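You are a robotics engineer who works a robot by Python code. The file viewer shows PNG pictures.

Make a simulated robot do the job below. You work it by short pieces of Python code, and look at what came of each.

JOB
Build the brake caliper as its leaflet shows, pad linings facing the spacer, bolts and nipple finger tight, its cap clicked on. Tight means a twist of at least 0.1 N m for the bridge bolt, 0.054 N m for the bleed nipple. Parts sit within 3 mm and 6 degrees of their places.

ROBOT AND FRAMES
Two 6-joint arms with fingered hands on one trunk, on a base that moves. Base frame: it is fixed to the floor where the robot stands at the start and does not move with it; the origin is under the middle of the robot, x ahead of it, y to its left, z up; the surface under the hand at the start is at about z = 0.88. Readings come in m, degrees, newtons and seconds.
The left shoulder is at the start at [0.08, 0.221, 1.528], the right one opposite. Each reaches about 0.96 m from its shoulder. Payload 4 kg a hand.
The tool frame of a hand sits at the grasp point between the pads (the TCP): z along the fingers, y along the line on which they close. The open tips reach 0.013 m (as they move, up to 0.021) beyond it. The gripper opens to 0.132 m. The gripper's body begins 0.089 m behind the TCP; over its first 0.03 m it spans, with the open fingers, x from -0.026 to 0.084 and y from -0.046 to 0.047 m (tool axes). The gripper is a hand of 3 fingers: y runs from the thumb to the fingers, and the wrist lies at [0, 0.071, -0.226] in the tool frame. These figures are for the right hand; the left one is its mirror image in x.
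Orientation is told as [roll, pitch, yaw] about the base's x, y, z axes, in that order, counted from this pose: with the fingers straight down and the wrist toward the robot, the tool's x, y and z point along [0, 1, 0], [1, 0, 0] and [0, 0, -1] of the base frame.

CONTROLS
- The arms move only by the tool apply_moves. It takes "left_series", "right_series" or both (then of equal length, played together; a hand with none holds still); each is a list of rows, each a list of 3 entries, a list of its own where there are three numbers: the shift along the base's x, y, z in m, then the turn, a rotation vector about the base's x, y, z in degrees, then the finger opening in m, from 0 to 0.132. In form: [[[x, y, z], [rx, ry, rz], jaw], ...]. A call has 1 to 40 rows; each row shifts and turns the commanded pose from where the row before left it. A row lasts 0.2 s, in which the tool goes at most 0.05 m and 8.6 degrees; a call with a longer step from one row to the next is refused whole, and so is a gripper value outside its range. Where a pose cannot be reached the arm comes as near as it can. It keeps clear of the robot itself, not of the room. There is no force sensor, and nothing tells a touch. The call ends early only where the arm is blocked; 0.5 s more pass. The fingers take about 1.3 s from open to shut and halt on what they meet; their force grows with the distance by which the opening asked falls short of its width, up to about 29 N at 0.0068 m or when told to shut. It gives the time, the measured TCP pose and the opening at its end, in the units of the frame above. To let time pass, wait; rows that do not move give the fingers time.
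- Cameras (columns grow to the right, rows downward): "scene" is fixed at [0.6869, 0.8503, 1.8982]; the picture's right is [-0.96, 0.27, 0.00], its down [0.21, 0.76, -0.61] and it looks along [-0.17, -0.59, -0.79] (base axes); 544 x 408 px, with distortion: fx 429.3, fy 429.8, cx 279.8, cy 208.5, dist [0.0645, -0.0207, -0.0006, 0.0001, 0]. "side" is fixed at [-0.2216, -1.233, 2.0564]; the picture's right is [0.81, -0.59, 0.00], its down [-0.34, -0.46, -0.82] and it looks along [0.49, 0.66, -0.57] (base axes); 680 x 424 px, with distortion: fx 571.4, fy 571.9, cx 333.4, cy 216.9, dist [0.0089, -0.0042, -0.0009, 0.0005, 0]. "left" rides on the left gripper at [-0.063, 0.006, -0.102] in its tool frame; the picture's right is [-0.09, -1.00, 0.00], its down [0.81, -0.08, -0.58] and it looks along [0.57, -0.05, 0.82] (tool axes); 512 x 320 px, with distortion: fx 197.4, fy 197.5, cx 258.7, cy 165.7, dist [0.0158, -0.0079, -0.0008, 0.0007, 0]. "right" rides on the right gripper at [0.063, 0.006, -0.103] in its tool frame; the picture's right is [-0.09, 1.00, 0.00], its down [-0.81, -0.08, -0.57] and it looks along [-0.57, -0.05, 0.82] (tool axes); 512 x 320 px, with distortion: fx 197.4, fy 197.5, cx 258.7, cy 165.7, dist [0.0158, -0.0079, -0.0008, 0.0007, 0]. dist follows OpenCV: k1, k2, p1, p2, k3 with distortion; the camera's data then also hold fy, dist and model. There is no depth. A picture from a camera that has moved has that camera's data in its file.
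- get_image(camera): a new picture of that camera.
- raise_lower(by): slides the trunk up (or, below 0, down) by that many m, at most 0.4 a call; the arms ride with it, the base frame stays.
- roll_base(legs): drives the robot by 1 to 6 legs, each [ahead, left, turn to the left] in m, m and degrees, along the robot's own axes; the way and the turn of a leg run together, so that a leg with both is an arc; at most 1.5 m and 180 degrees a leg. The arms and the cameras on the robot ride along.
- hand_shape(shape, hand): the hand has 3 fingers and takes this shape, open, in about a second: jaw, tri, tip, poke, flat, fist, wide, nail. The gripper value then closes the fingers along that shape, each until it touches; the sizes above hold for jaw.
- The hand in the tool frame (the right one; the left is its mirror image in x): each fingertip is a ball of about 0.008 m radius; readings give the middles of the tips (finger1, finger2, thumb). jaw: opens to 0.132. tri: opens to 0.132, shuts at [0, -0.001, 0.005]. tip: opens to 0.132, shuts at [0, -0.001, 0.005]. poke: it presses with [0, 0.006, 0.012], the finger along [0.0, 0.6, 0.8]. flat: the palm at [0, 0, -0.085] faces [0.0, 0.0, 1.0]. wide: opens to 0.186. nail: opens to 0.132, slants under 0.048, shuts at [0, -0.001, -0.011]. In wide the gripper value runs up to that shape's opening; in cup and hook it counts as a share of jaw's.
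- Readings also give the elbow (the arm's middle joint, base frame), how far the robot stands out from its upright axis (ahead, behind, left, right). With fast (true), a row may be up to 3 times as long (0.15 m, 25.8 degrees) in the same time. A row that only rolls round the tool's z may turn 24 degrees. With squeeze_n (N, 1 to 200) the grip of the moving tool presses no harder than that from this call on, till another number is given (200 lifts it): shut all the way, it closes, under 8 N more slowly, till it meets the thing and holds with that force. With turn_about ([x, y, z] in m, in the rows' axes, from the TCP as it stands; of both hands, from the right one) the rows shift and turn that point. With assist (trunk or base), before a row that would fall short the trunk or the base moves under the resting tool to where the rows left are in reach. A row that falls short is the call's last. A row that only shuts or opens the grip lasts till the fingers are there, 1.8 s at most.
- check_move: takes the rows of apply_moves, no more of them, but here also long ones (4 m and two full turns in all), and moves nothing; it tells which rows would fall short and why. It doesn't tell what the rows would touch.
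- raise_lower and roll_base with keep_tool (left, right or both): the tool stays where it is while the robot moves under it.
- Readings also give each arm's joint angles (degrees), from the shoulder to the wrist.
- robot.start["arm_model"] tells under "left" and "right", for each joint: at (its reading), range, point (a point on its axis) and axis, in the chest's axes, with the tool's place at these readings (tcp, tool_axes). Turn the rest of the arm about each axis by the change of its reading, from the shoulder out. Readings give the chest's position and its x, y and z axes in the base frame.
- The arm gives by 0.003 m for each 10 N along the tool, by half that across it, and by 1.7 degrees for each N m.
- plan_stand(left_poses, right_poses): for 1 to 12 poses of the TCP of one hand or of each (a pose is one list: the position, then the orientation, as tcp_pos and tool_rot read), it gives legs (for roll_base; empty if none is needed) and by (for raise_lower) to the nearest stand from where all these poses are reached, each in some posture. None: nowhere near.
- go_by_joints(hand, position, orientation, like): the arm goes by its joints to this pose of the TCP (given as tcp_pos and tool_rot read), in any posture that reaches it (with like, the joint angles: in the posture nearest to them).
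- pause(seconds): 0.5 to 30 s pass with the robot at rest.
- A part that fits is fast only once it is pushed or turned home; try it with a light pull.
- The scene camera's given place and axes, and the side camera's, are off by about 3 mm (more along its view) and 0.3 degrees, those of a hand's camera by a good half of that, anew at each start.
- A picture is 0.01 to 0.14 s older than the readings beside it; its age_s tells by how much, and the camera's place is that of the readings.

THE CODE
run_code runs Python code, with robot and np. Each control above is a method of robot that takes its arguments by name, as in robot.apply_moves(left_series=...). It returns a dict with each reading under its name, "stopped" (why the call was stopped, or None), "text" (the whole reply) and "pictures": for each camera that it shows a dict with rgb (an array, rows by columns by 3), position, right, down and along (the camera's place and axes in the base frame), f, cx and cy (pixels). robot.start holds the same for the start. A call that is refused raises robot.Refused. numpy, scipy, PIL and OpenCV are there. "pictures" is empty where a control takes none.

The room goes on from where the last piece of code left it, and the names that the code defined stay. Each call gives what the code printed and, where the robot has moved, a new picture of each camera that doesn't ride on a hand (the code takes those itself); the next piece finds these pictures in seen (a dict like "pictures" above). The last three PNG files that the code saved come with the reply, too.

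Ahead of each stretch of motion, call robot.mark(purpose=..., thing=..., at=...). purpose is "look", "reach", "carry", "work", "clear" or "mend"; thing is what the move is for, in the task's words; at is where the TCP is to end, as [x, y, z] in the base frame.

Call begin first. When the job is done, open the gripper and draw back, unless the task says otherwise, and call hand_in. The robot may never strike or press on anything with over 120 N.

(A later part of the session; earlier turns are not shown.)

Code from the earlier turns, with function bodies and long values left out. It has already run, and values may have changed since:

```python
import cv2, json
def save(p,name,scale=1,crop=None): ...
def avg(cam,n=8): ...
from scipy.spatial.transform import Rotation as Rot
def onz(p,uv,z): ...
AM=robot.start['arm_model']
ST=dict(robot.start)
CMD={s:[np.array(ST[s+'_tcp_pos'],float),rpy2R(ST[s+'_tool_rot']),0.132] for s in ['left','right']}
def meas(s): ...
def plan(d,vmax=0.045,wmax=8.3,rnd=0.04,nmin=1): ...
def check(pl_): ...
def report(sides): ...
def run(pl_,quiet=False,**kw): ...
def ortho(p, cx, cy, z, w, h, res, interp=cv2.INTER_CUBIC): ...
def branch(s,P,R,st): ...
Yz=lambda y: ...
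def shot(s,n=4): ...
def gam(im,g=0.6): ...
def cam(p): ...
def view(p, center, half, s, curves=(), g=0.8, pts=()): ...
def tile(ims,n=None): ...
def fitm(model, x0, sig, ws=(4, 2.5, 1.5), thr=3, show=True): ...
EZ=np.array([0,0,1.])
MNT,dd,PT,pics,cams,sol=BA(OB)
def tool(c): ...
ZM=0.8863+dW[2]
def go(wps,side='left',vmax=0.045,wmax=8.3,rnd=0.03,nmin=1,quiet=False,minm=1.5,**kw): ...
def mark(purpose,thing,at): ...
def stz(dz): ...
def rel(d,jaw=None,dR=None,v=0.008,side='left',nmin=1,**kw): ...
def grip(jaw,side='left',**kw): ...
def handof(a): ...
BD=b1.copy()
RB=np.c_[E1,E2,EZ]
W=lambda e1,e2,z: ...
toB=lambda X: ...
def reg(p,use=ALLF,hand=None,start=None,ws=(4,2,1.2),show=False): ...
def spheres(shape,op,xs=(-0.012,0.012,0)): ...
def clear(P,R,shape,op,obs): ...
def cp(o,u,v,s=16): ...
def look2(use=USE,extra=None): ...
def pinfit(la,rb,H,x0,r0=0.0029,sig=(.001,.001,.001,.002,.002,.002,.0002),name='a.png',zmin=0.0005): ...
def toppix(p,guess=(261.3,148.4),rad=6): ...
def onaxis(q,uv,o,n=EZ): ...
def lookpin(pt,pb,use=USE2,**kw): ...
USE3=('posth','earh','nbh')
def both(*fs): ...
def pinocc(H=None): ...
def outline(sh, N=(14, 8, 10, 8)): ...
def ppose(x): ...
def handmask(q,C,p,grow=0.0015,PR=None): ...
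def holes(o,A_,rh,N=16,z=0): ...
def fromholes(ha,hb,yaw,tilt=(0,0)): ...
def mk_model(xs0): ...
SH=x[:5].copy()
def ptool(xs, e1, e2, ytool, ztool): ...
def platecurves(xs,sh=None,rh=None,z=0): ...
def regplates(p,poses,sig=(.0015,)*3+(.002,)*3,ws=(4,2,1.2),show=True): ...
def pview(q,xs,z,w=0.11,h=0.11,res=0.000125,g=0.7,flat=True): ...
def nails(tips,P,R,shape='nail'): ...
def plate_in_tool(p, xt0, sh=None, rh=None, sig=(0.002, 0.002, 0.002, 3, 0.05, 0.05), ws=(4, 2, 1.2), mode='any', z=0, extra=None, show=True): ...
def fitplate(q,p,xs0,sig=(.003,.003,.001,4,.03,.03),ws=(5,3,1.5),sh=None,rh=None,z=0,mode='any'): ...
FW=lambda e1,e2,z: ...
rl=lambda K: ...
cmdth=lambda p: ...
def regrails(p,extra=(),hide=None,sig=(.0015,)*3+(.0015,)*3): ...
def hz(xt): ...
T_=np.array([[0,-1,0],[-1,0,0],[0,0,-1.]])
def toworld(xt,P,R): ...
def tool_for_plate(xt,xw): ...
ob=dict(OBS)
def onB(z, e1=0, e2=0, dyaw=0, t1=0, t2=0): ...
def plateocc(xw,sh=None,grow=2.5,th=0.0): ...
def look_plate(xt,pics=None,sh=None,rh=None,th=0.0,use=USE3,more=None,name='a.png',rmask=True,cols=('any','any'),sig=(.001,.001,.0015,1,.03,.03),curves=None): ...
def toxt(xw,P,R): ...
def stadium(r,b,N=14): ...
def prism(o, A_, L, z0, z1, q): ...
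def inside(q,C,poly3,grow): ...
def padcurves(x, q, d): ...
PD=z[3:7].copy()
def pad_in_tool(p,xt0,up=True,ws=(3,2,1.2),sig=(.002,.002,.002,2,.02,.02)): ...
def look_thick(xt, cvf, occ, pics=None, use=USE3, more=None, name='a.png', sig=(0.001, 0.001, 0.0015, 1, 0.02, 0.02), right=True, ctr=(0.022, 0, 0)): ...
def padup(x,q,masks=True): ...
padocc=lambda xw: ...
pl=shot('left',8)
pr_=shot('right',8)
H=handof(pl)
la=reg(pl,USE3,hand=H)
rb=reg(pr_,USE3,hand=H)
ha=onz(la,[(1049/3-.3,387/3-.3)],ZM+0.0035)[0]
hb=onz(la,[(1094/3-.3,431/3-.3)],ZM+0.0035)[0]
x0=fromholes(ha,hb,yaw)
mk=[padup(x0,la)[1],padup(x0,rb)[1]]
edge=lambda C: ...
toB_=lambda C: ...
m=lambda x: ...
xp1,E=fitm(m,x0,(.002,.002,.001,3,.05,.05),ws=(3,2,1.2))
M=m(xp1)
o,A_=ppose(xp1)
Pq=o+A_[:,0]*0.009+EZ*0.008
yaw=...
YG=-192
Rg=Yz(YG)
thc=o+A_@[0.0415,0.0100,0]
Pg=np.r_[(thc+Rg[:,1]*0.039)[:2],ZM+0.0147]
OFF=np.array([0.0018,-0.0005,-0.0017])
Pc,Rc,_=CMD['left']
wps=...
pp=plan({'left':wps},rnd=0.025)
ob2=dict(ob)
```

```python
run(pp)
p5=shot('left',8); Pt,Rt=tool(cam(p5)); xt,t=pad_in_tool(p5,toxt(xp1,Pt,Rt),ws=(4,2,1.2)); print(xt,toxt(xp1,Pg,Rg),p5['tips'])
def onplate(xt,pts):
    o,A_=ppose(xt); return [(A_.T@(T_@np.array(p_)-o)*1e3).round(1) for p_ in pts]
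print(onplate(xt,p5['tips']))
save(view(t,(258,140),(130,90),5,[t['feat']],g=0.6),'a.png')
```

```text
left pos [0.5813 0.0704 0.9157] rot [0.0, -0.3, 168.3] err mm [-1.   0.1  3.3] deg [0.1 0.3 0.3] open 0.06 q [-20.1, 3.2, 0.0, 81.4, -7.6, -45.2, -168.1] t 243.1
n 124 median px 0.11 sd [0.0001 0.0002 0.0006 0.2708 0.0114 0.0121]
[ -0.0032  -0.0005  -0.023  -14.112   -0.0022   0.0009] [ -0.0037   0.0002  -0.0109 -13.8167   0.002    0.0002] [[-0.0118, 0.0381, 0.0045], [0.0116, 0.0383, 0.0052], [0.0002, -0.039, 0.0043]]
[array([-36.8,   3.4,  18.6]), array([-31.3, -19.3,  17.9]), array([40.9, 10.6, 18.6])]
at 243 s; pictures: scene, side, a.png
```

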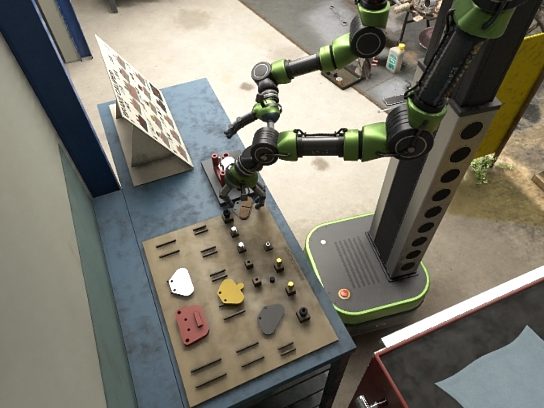

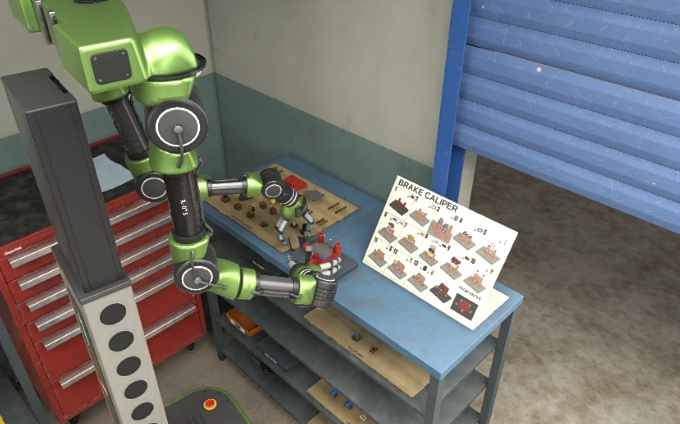

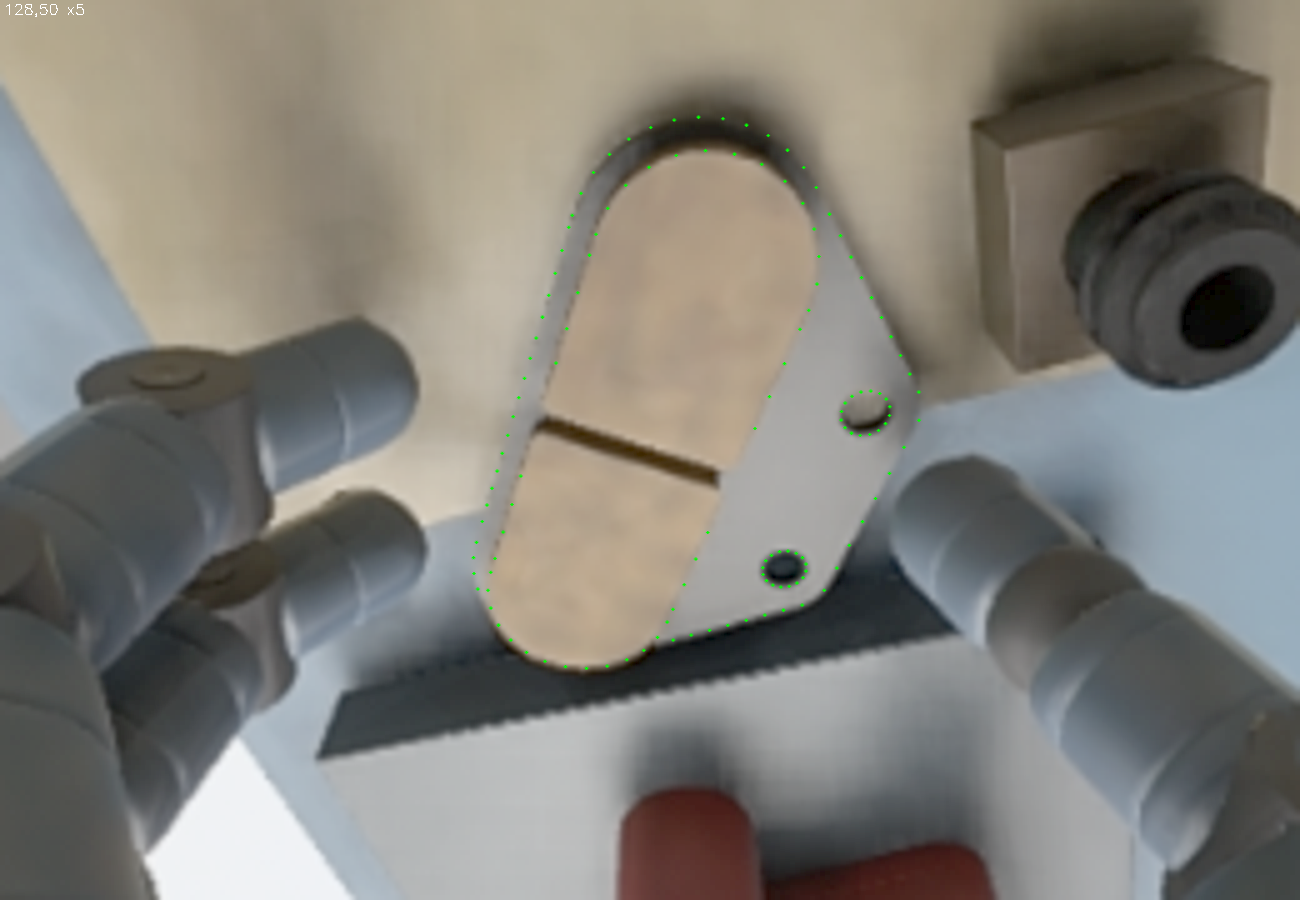

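```python
a=shot('left',6); b=shot('right',6); s=avg('scene',4)
report(['left'])
print(ST['left_fingertips'],ST['left_shape'])
save(a,'a.png',3); save(b,'b.png',3); save(s,'c.png',3)
print(xt,xp1,PD,SH,T_)
```

```text
left pos [0.5813 0.0704 0.9157] rot [0.0, -0.3, 168.3] err mm [-1.   0.1  3.3] deg [0.1 0.3 0.3] open 0.06 q [-20.1, 3.2, 0.0, 81.4, -7.6, -45.2, -168.1] t 243.1
[[-0.0118, 0.0381, 0.0045], [0.0116, 0.0383, 0.0052], [0.0002, -0.039, 0.0043]] jaw
[ -0.0032  -0.0005  -0.023  -14.112   -0.0022   0.0009] [  0.5769   0.0718   0.8912 -25.8167   0.002   -0.0003] [0.0036 0.0049 0.014  0.0263] [ 0.0172  0.0251 -0.0001  0.0365  0.0177] [[ 0. -1.  0.]
 [-1.  0.  0.]
 [ 0.  0. -1.]]
at 243 s; pictures: a.png, b.png, c.png
```

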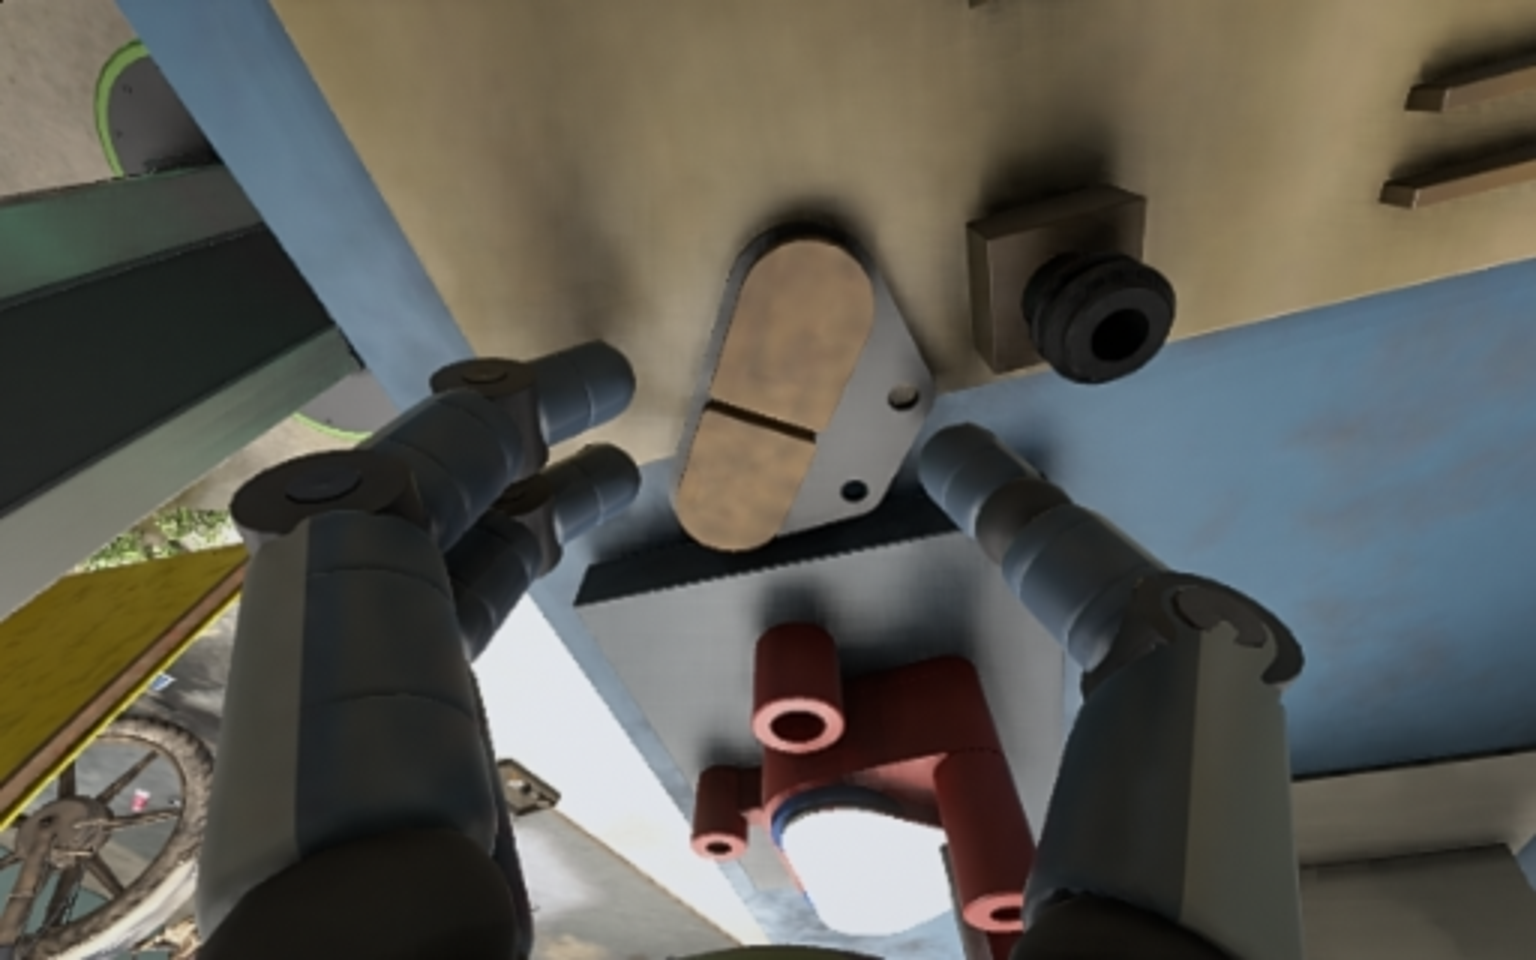

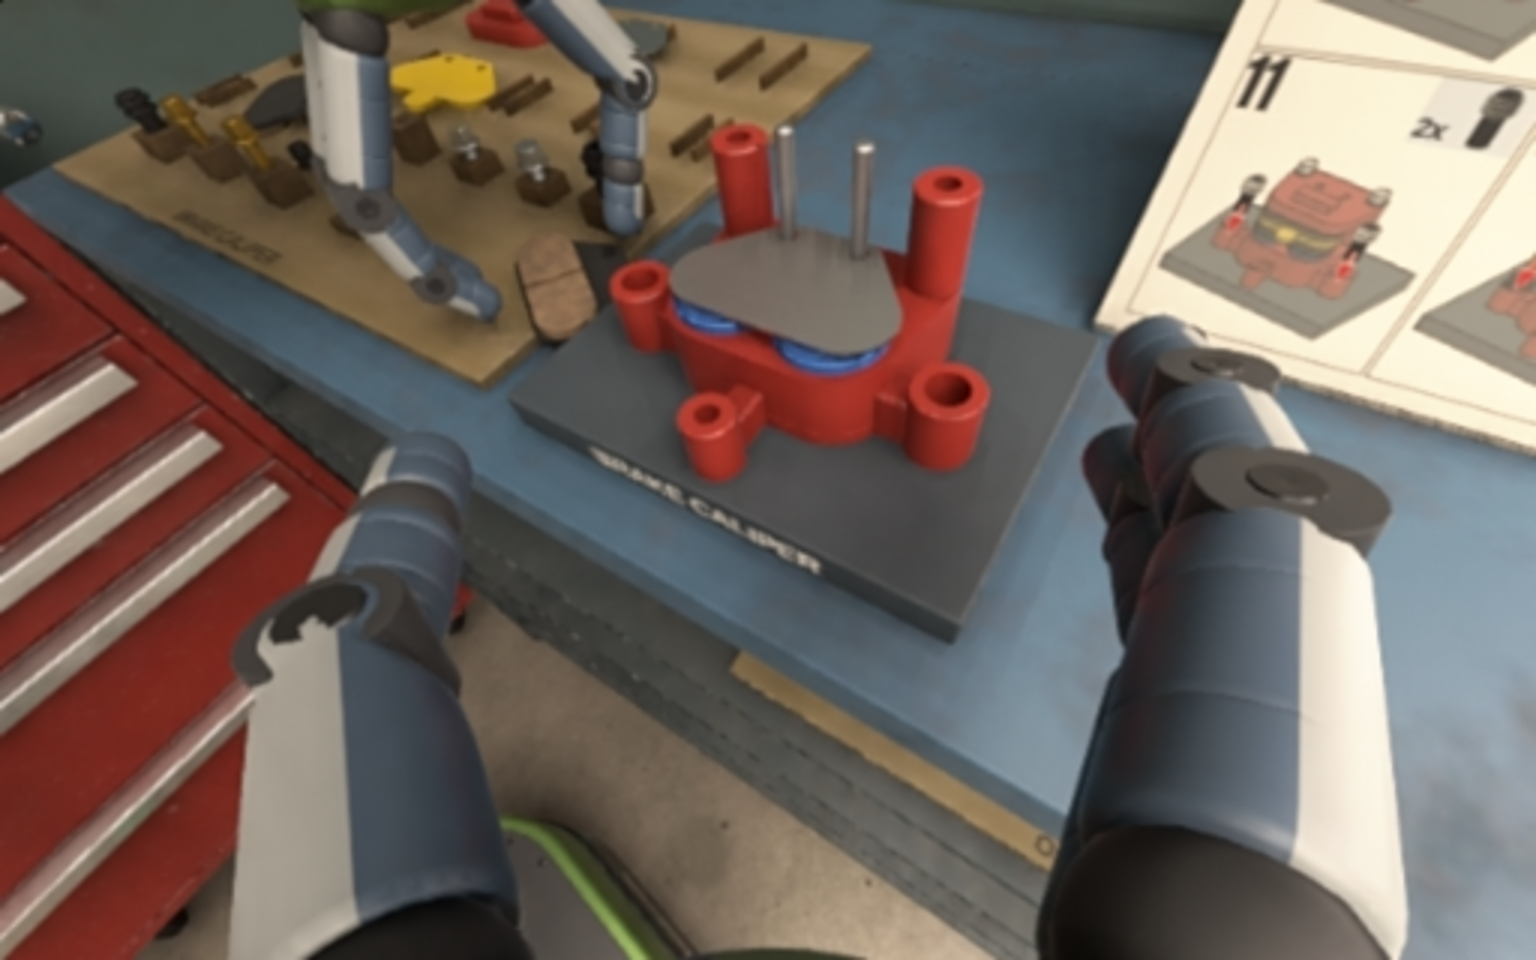

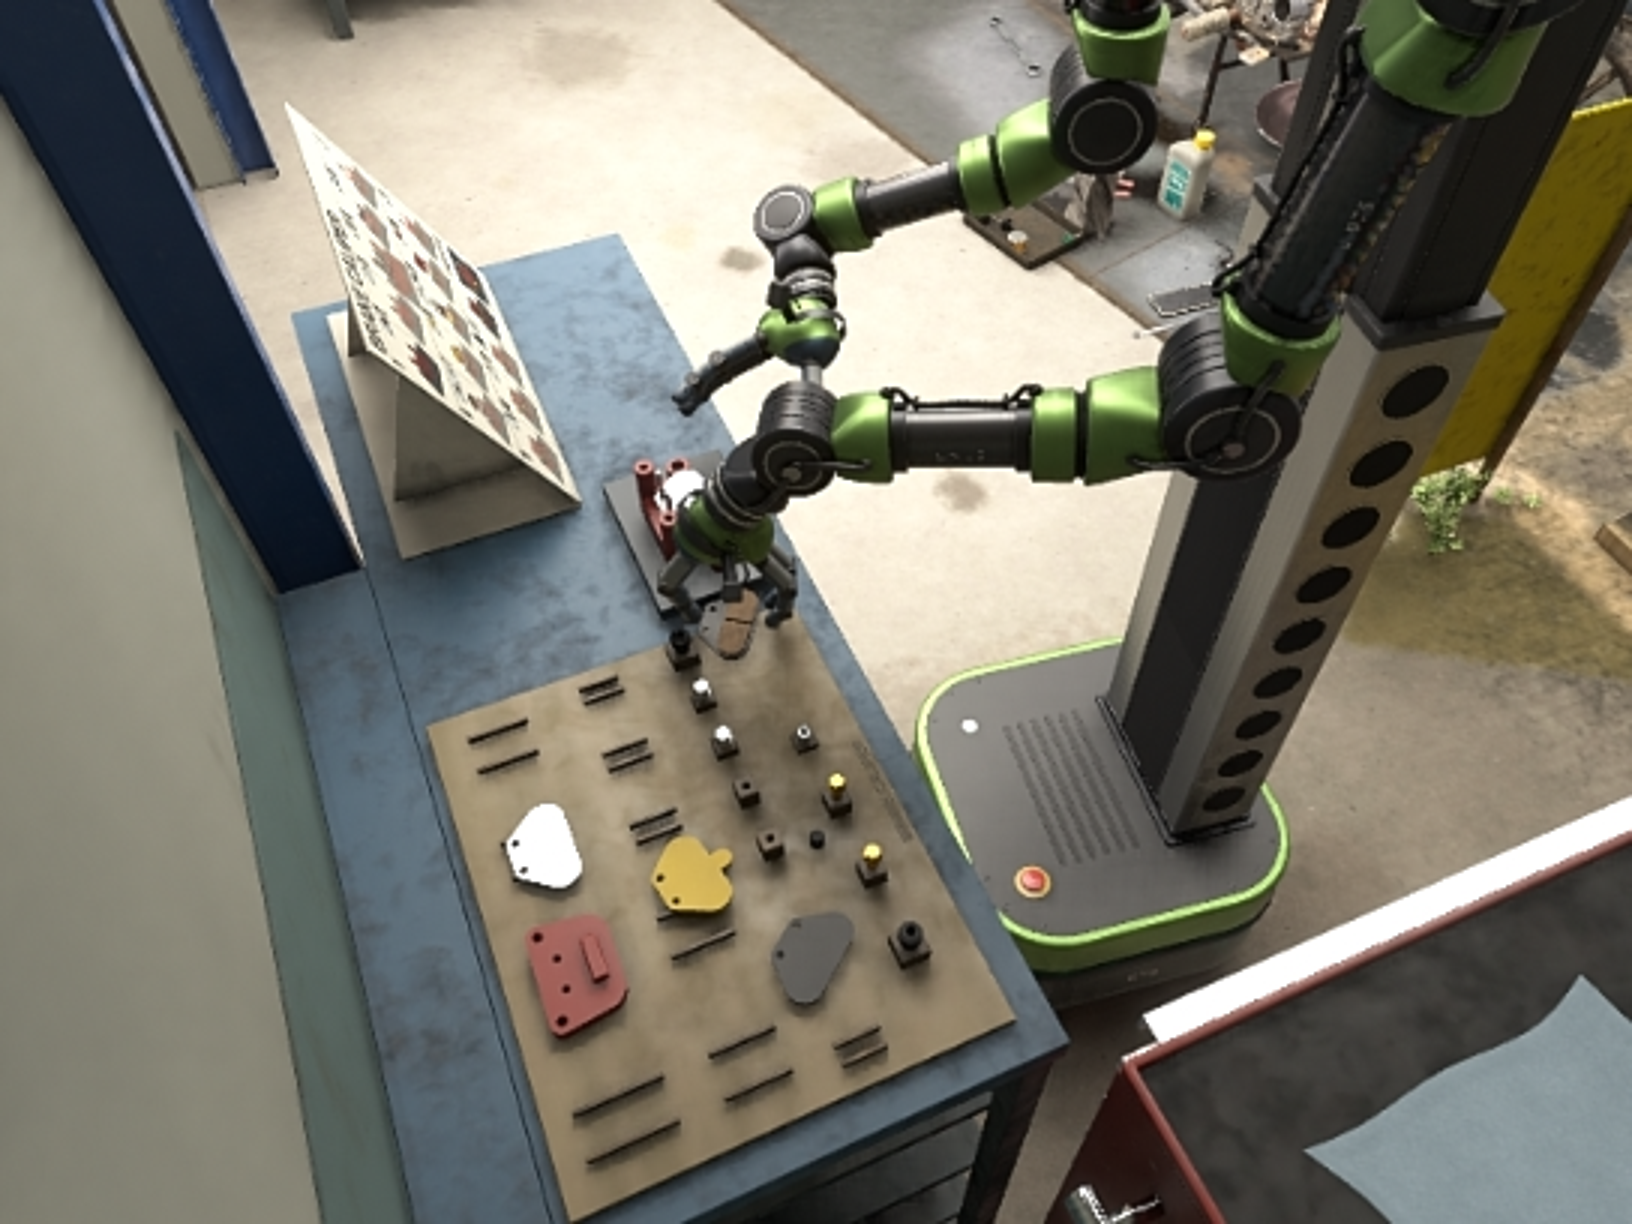

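```python
P,R,j=CMD['left']
mark('mend','first brake pad',P+[0,0,-0.012])
rel([0,0,-0.012],v=0.006)
a=shot('left',6); xt,t=pad_in_tool(a,xt+[0,0,0.012,0,0,0]); print(xt,onplate(xt,a['tips']))
o,A_=ppose(xt)
save(view(t,T_@o,(75,55),10,[t['feat']]),'a.png')
```

```text
left pos [0.5807 0.0705 0.9021] rot [0.0, -0.3, 168.4] err mm [-1.6  0.2  1.7] deg [0.1 0.3 0.4] open 0.06 q [-20.1, 3.6, 0.0, 79.0, -8.0, -43.3, -167.7] t 244.0
n 121 median px 0.14 sd [0.0001 0.0002 0.0005 0.2652 0.0107 0.0111]
[ -0.0038  -0.0003  -0.0118 -14.1219   0.0052  -0.0038] [array([-36.2,   3.4,   7.1]), array([-30.7, -19.4,   6.5]), array([41.5, 10.5,  7.7])]
at 244 s; pictures: scene, side, a.png
```

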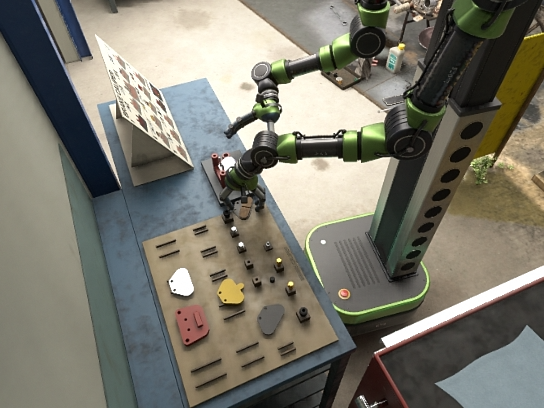

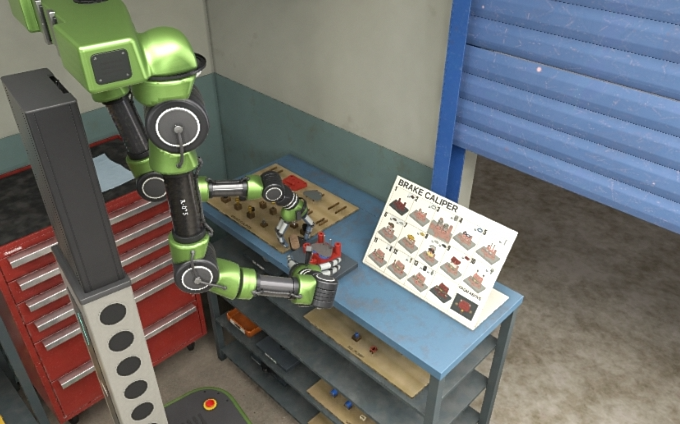

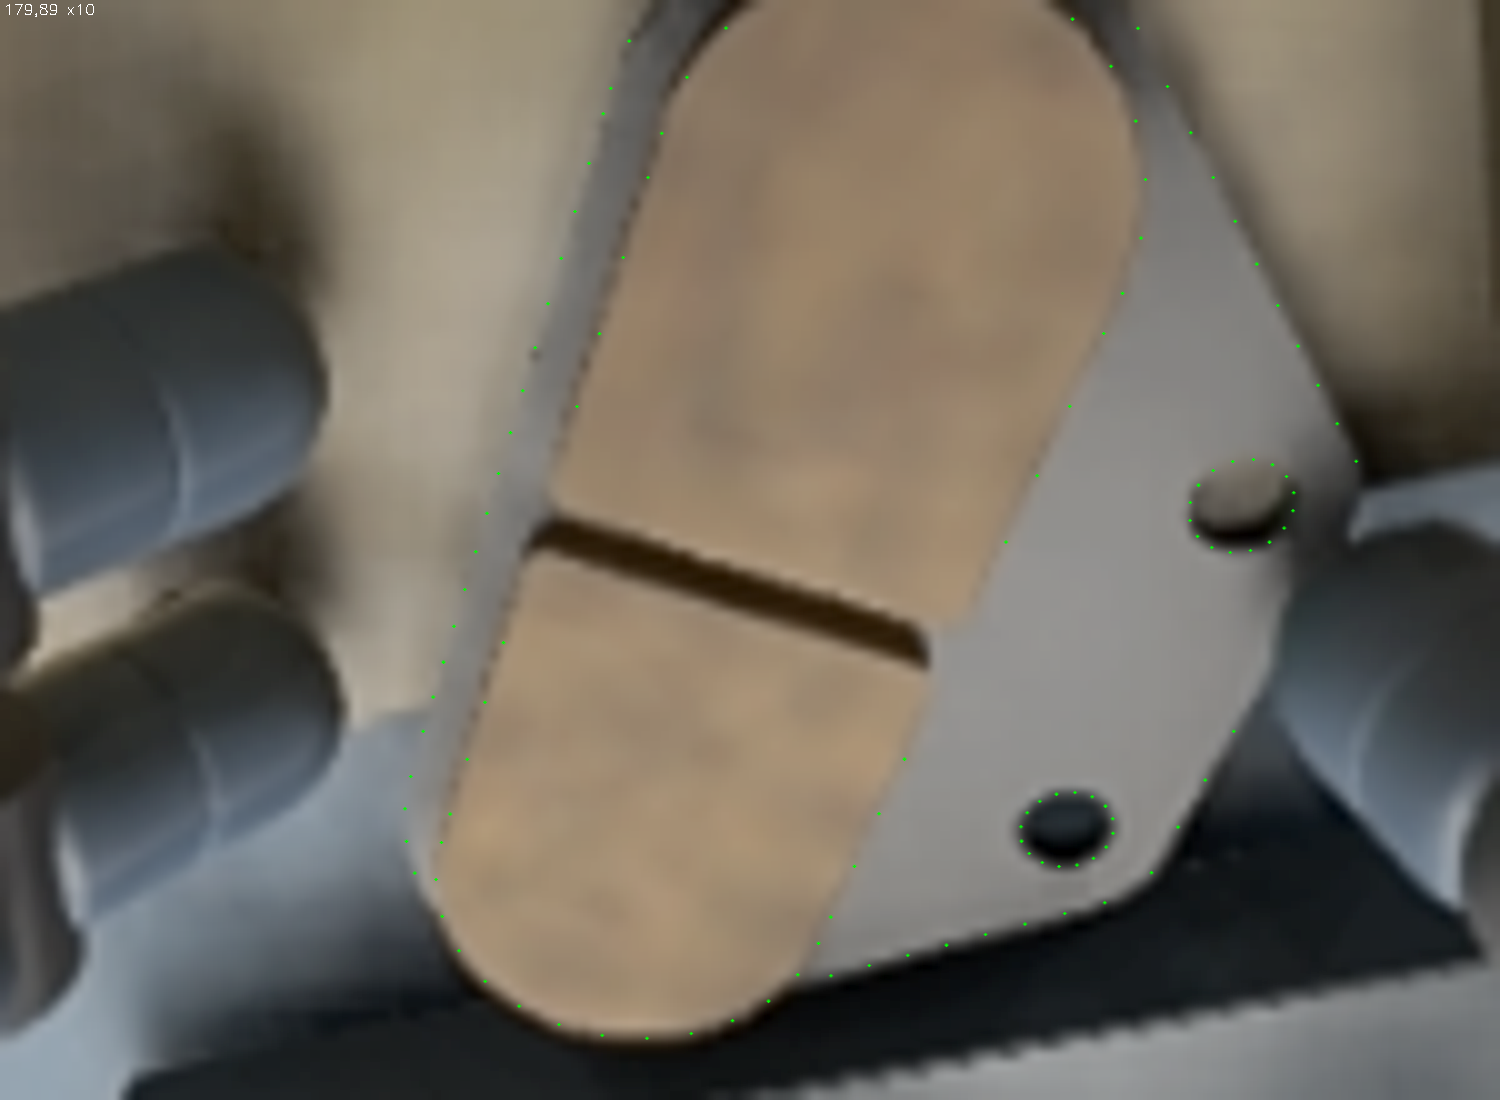

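```python
grip(0.0,squeeze_n=5)
a=shot('left',6); save(a,'b.png',3)
best=None
for dy in (0,7,14):
    x,t=pad_in_tool(a,xt+[-0.004,0,0,dy,0,0],ws=(8,5,3,2,1.2),sig=(.004,.004,.002,5,.04,.04)); print(x,onplate(x,a['tips']))
    best=x,t
```

```text
opening 0.0426 [[-0.0115, 0.0221, 0.0047], [0.0119, 0.0266, 0.0046], [-0.0005, -0.035, 0.0041]] [0.5805, 0.0705, 0.9026] t 245.6
n 89 median px 0.12 sd [0.0001 0.0002 0.0006 0.3147 0.0123 0.0125]
[ -0.0032  -0.0003  -0.0119 -13.2926   0.011   -0.0123] [array([-21.2,   7.2,   6.8]), array([-20.2, -16.6,   7.2]), array([36.9,  9.6,  8.2])]
n 93 median px 0.12 sd [0.0001 0.0002 0.0006 0.3015 0.0119 0.0125]
[ -0.0033  -0.0002  -0.0118 -13.3435   0.0123  -0.0136] [array([-21.1,   7.2,   6.7]), array([-20.1, -16.7,   7.1]), array([37. ,  9.6,  8.2])]
n 77 median px 0.27 sd [0.0002 0.0004 0.0011 0.4173 0.0155 0.0204]
[ -0.0048   0.0009  -0.0086 -10.6794  -0.0363  -0.0716] [array([-18.8,   7.5,   3.8]), array([-18.9, -16.2,   5.7]), array([39.3,  7.2,  3.1])]
at 246 s; pictures: scene, side, b.png
```

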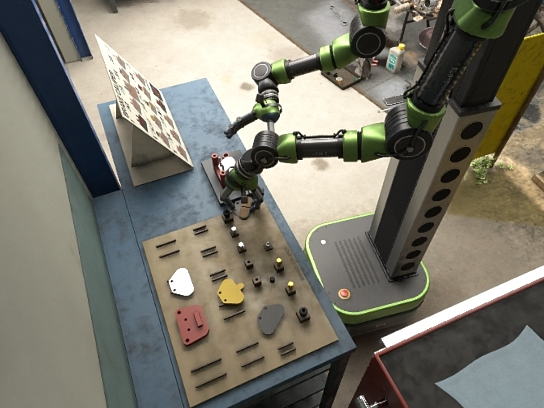

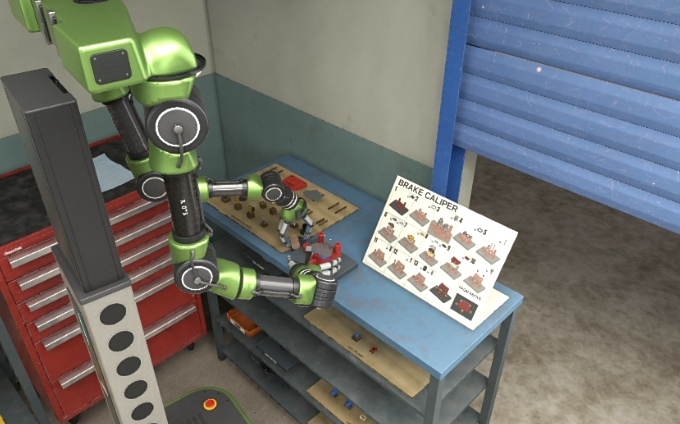

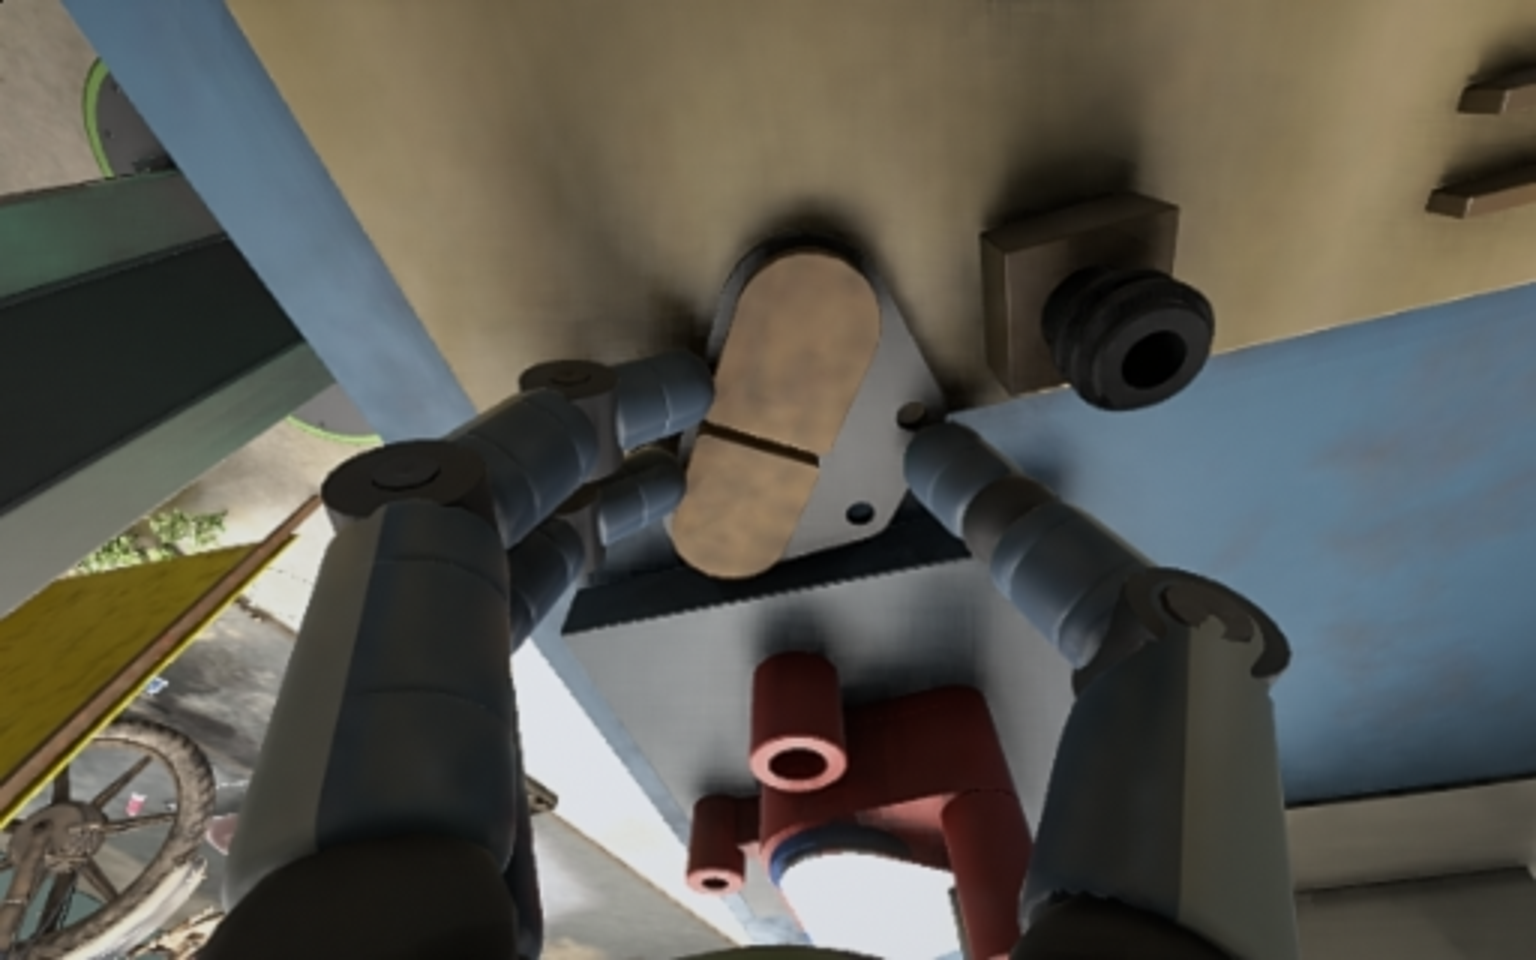

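```python
xt,t=pad_in_tool(a,np.array([-0.0032,-0.0003,-0.0119,-13.3,0,0])); print(xt)
b=shot('right',6)
H=handof(a); la=reg(a,USE3,hand=H); rb=reg(b,USE3,hand=H); P,R=tool(la); xw=toworld(xt,P,R); print('xw',xw,P,meas('left')[0],la['corr'])
def grid(im,cx,cy,res,step=0.01):
    im=np.ascontiguousarray(gam(im,0.7)); ny,nx=im.shape[:2]
    for x in np.arange(round(cx,2)-0.15,cx+0.15,step):
        for y in np.arange(round(cy,2)-0.15,cy+0.15,step):
            u=(int(round(nx/2-(y-cy)/res)),int(round(ny/2-(x-cx)/res)))
            big=abs(x/0.05-round(x/0.05))<1e-3 and abs(y/0.05-round(y/0.05))<1e-3
            cv2.drawMarker(im,u,(255,0,0) if big else (0,255,255),cv2.MARKER_CROSS,9 if big else 4,1)
            if big: cv2.putText(im,'%.2f,%.2f'%(x,y),(u[0]+3,u[1]-3),0,.45,(255,255,0),1)
    return im
save(tile([grid(ortho(q,0.59,0.07,ZM,0.17,0.2,0.0002),0.59,0.07,0.0002) for q in (la,rb)]),'a.png')
print(ob2); print(AM['left']['range'])
print(spheres('jaw',0.0426).round(4))
```

```text
n 94 median px 0.15 sd [0.0001 0.0002 0.0006 0.3013 0.0121 0.0123]
[ -0.0033  -0.0003  -0.0119 -13.3109   0.0118  -0.0117]
xw [  0.5771   0.0717   0.8918 -24.9298   0.0112  -0.0139] [0.5804 0.0713 0.9037] [0.5805 0.0705 0.9026] [-0.0009 -0.0005  0.0003  0.     -0.0009  0.0005]
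{'post1': (array([ 0.6209, -0.0203,  0.9626]), 0.0098), 'post2': (array([ 0.632 , -0.0955,  0.9626]), 0.0098), 'pin1': (array([ 0.6145, -0.0455,  0.9731]), 0.0029), 'pin2': (array([ 0.6186, -0.0732,  0.9731]), 0.0029), 'bush1': (array([0.6369, 0.0957, 0.9237]), 0.009), 'ear1': (array([ 0.5769, -0.0026,  0.9256]), 0.012)}
[[-107.0, 107.0], [-66.0, 124.0], [0.0, 0.0], [2.0, 147.0], [-164.0, 164.0], [-115.0, 115.0], [-172.0, 172.0]]
[[-0.012   0.0293  0.005   0.008 ]
 [-0.012   0.0299  0.0013  0.0083]
 [-0.012   0.0306 -0.0024  0.0086]
 [-0.012   0.0312 -0.0061  0.0089]
 [-0.012   0.0319 -0.0099  0.0092]
 [-0.012   0.0325 -0.0136  0.0095]
 [-0.012   0.0331 -0.0173  0.0098]
 [-0.012   0.0345 -0.0228  0.0102]
 [-0.012   0.0358 -0.0284  0.0105]
 [-0.012   0.0372 -0.0339  0.0109]
 [-0.012   0.0385 -0.0395  0.0113]
 [-0.012   0.0398 -0.045   0.0116]
 [-0.012   0.0412 -0.0506  0.012 ]
 [-0.012   0.038  -0.0572  0.0122]
 [-0.012   0.0348 -0.0637  0.0123]
 [-0.012   0.0316 -0.0703  0.0125]
 [-0.012   0.0284 -0.0769  0.0127]
 [-0.012   0.0252 -0.0834  0.0128]
 [-0.018   0.0412 -0.0506  0.0115]
 [-0.006   0.0412 -0.0506  0.0115]
 [ 0.012   0.0293  0.005   0.008 ]
 [ 0.012   0.0299  0.0013  0.0083]
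 [ 0.012   0.0306 -0.0024  0.0086]
 [ 0.012   0.0312 -0.0061  0.0089]
 [ 0.012   0.0319 -0.0099  0.0092]
 [ 0.012   0.0325 -0.0136  0.0095]
 [ 0.012   0.0331 -0.0173  0.0098]
 [ 0.012   0.0345 -0.0228  0.0102]
 [ 0.012   0.0358 -0.0284  0.0105]
 [ 0.012   0.0372 -0.0339  0.0109]
 [ 0.012   0.0385 -0.0395  0.0113]
 [ 0.012   0.0398 -0.045   0.0116]
 [ 0.012   0.0412 -0.0506  0.012 ]
 [ 0.012   0.038  -0.0572  0.0122]
 [ 0.012   0.0348 -0.0637  0.0123]
 [ 0.012   0.0316 -0.0703  0.0125]
 [ 0.012   0.0284 -0.0769  0.0127]
 [ 0.012   0.0252 -0.0834  0.0128]
 [ 0.006   0.0412 -0.0506  0.0115]
 [ 0.018   0.0412 -0.0506  0.0115]
 [ 0.     -0.0303  0.004   0.009 ]
 [ 0.     -0.0311  0.001   0.0092]
 [ 0.     -0.0319 -0.002   0.0094]
 [ 0.     -0.0327 -0.005   0.0096]
 [ 0.     -0.0335 -0.008   0.0098]
 [ 0.     -0.0343 -0.011   0.01  ]
 [ 0.     -0.0351 -0.014   0.0102]
 [ 0.     -0.0367 -0.0198  0.0106]
 [ 0.     -0.0382 -0.0256  0.011 ]
 [ 0.     -0.0398 -0.0313  0.0114]
 [ 0.     -0.0414 -0.0371  0.0117]
 [ 0.     -0.0429 -0.0428  0.0121]
 [ 0.     -0.0445 -0.0486  0.0125]
 [ 0.     -0.0411 -0.0555  0.0128]
 [ 0.     -0.0377 -0.0624  0.013 ]
 [ 0.     -0.0343 -0.0693  0.0132]
 [ 0.     -0.0308 -0.0762  0.0135]
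 [ 0.     -0.0274 -0.0831  0.0138]
 [-0.006  -0.0445 -0.0486  0.0115]
 [ 0.006  -0.0445 -0.0486  0.0115]]
at 246 s; pictures: a.png
```

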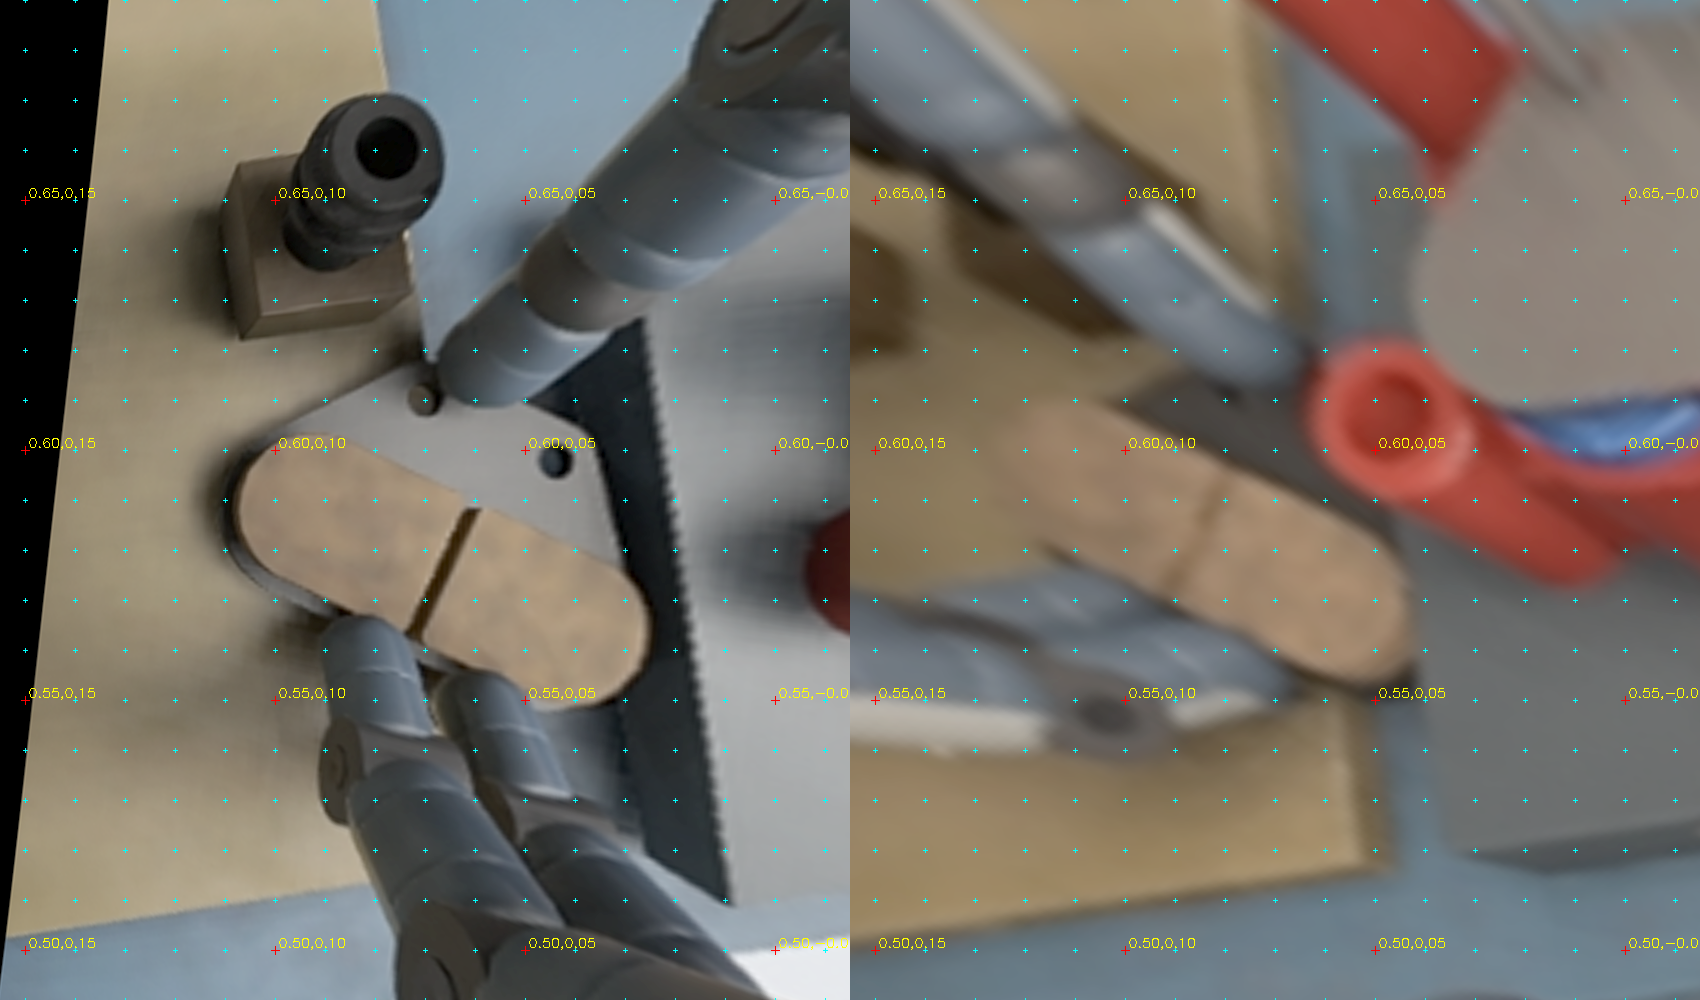

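```python
P,R,j=CMD['left']; o=np.array([0.5771,0.0717,0.8918]); dR=Rot.from_euler('z',26,degrees=True).as_matrix()
o2=np.array([0.562,0.083,0.8918+0.0008]); P2=o2+dR@(P-o)
mark('mend','first brake pad',P2)
go([(P2,dR@R,0.0,0.007)],wmax=6.5)
a=shot('left',6); x,t=pad_in_tool(a,xt,ws=(5,3,2,1.2),sig=(.003,.003,.002,4,.03,.03)); print(x,onplate(x,a['tips']),a['tips']); xt=x
save(a,'b.png',3)
```

```text
left pos [0.5659 0.0842 0.9048] rot [0.1, 0.0, -166.1] err mm [-1.4  0.2  3.6] deg [-0.1 -0.  -0.1] open 0.0403 q [-23.2, 2.3, 0.0, 80.7, -29.1, -52.7, -131.3] t 247.4
n 95 median px 0.18 sd [0.0001 0.0003 0.0008 0.3029 0.014  0.0139]
[ -0.0017  -0.0021  -0.0136 -10.9729   0.0033   0.0006] [array([-19.7,  10.4,   8.9]), array([-19.9, -14.4,   9.4]), array([35. ,  9.4, 10.5])] [[-0.0118, 0.019, 0.0046], [0.0125, 0.0239, 0.0041], [-0.0004, -0.0345, 0.0032]]
at 247 s; pictures: scene, side, b.png
```

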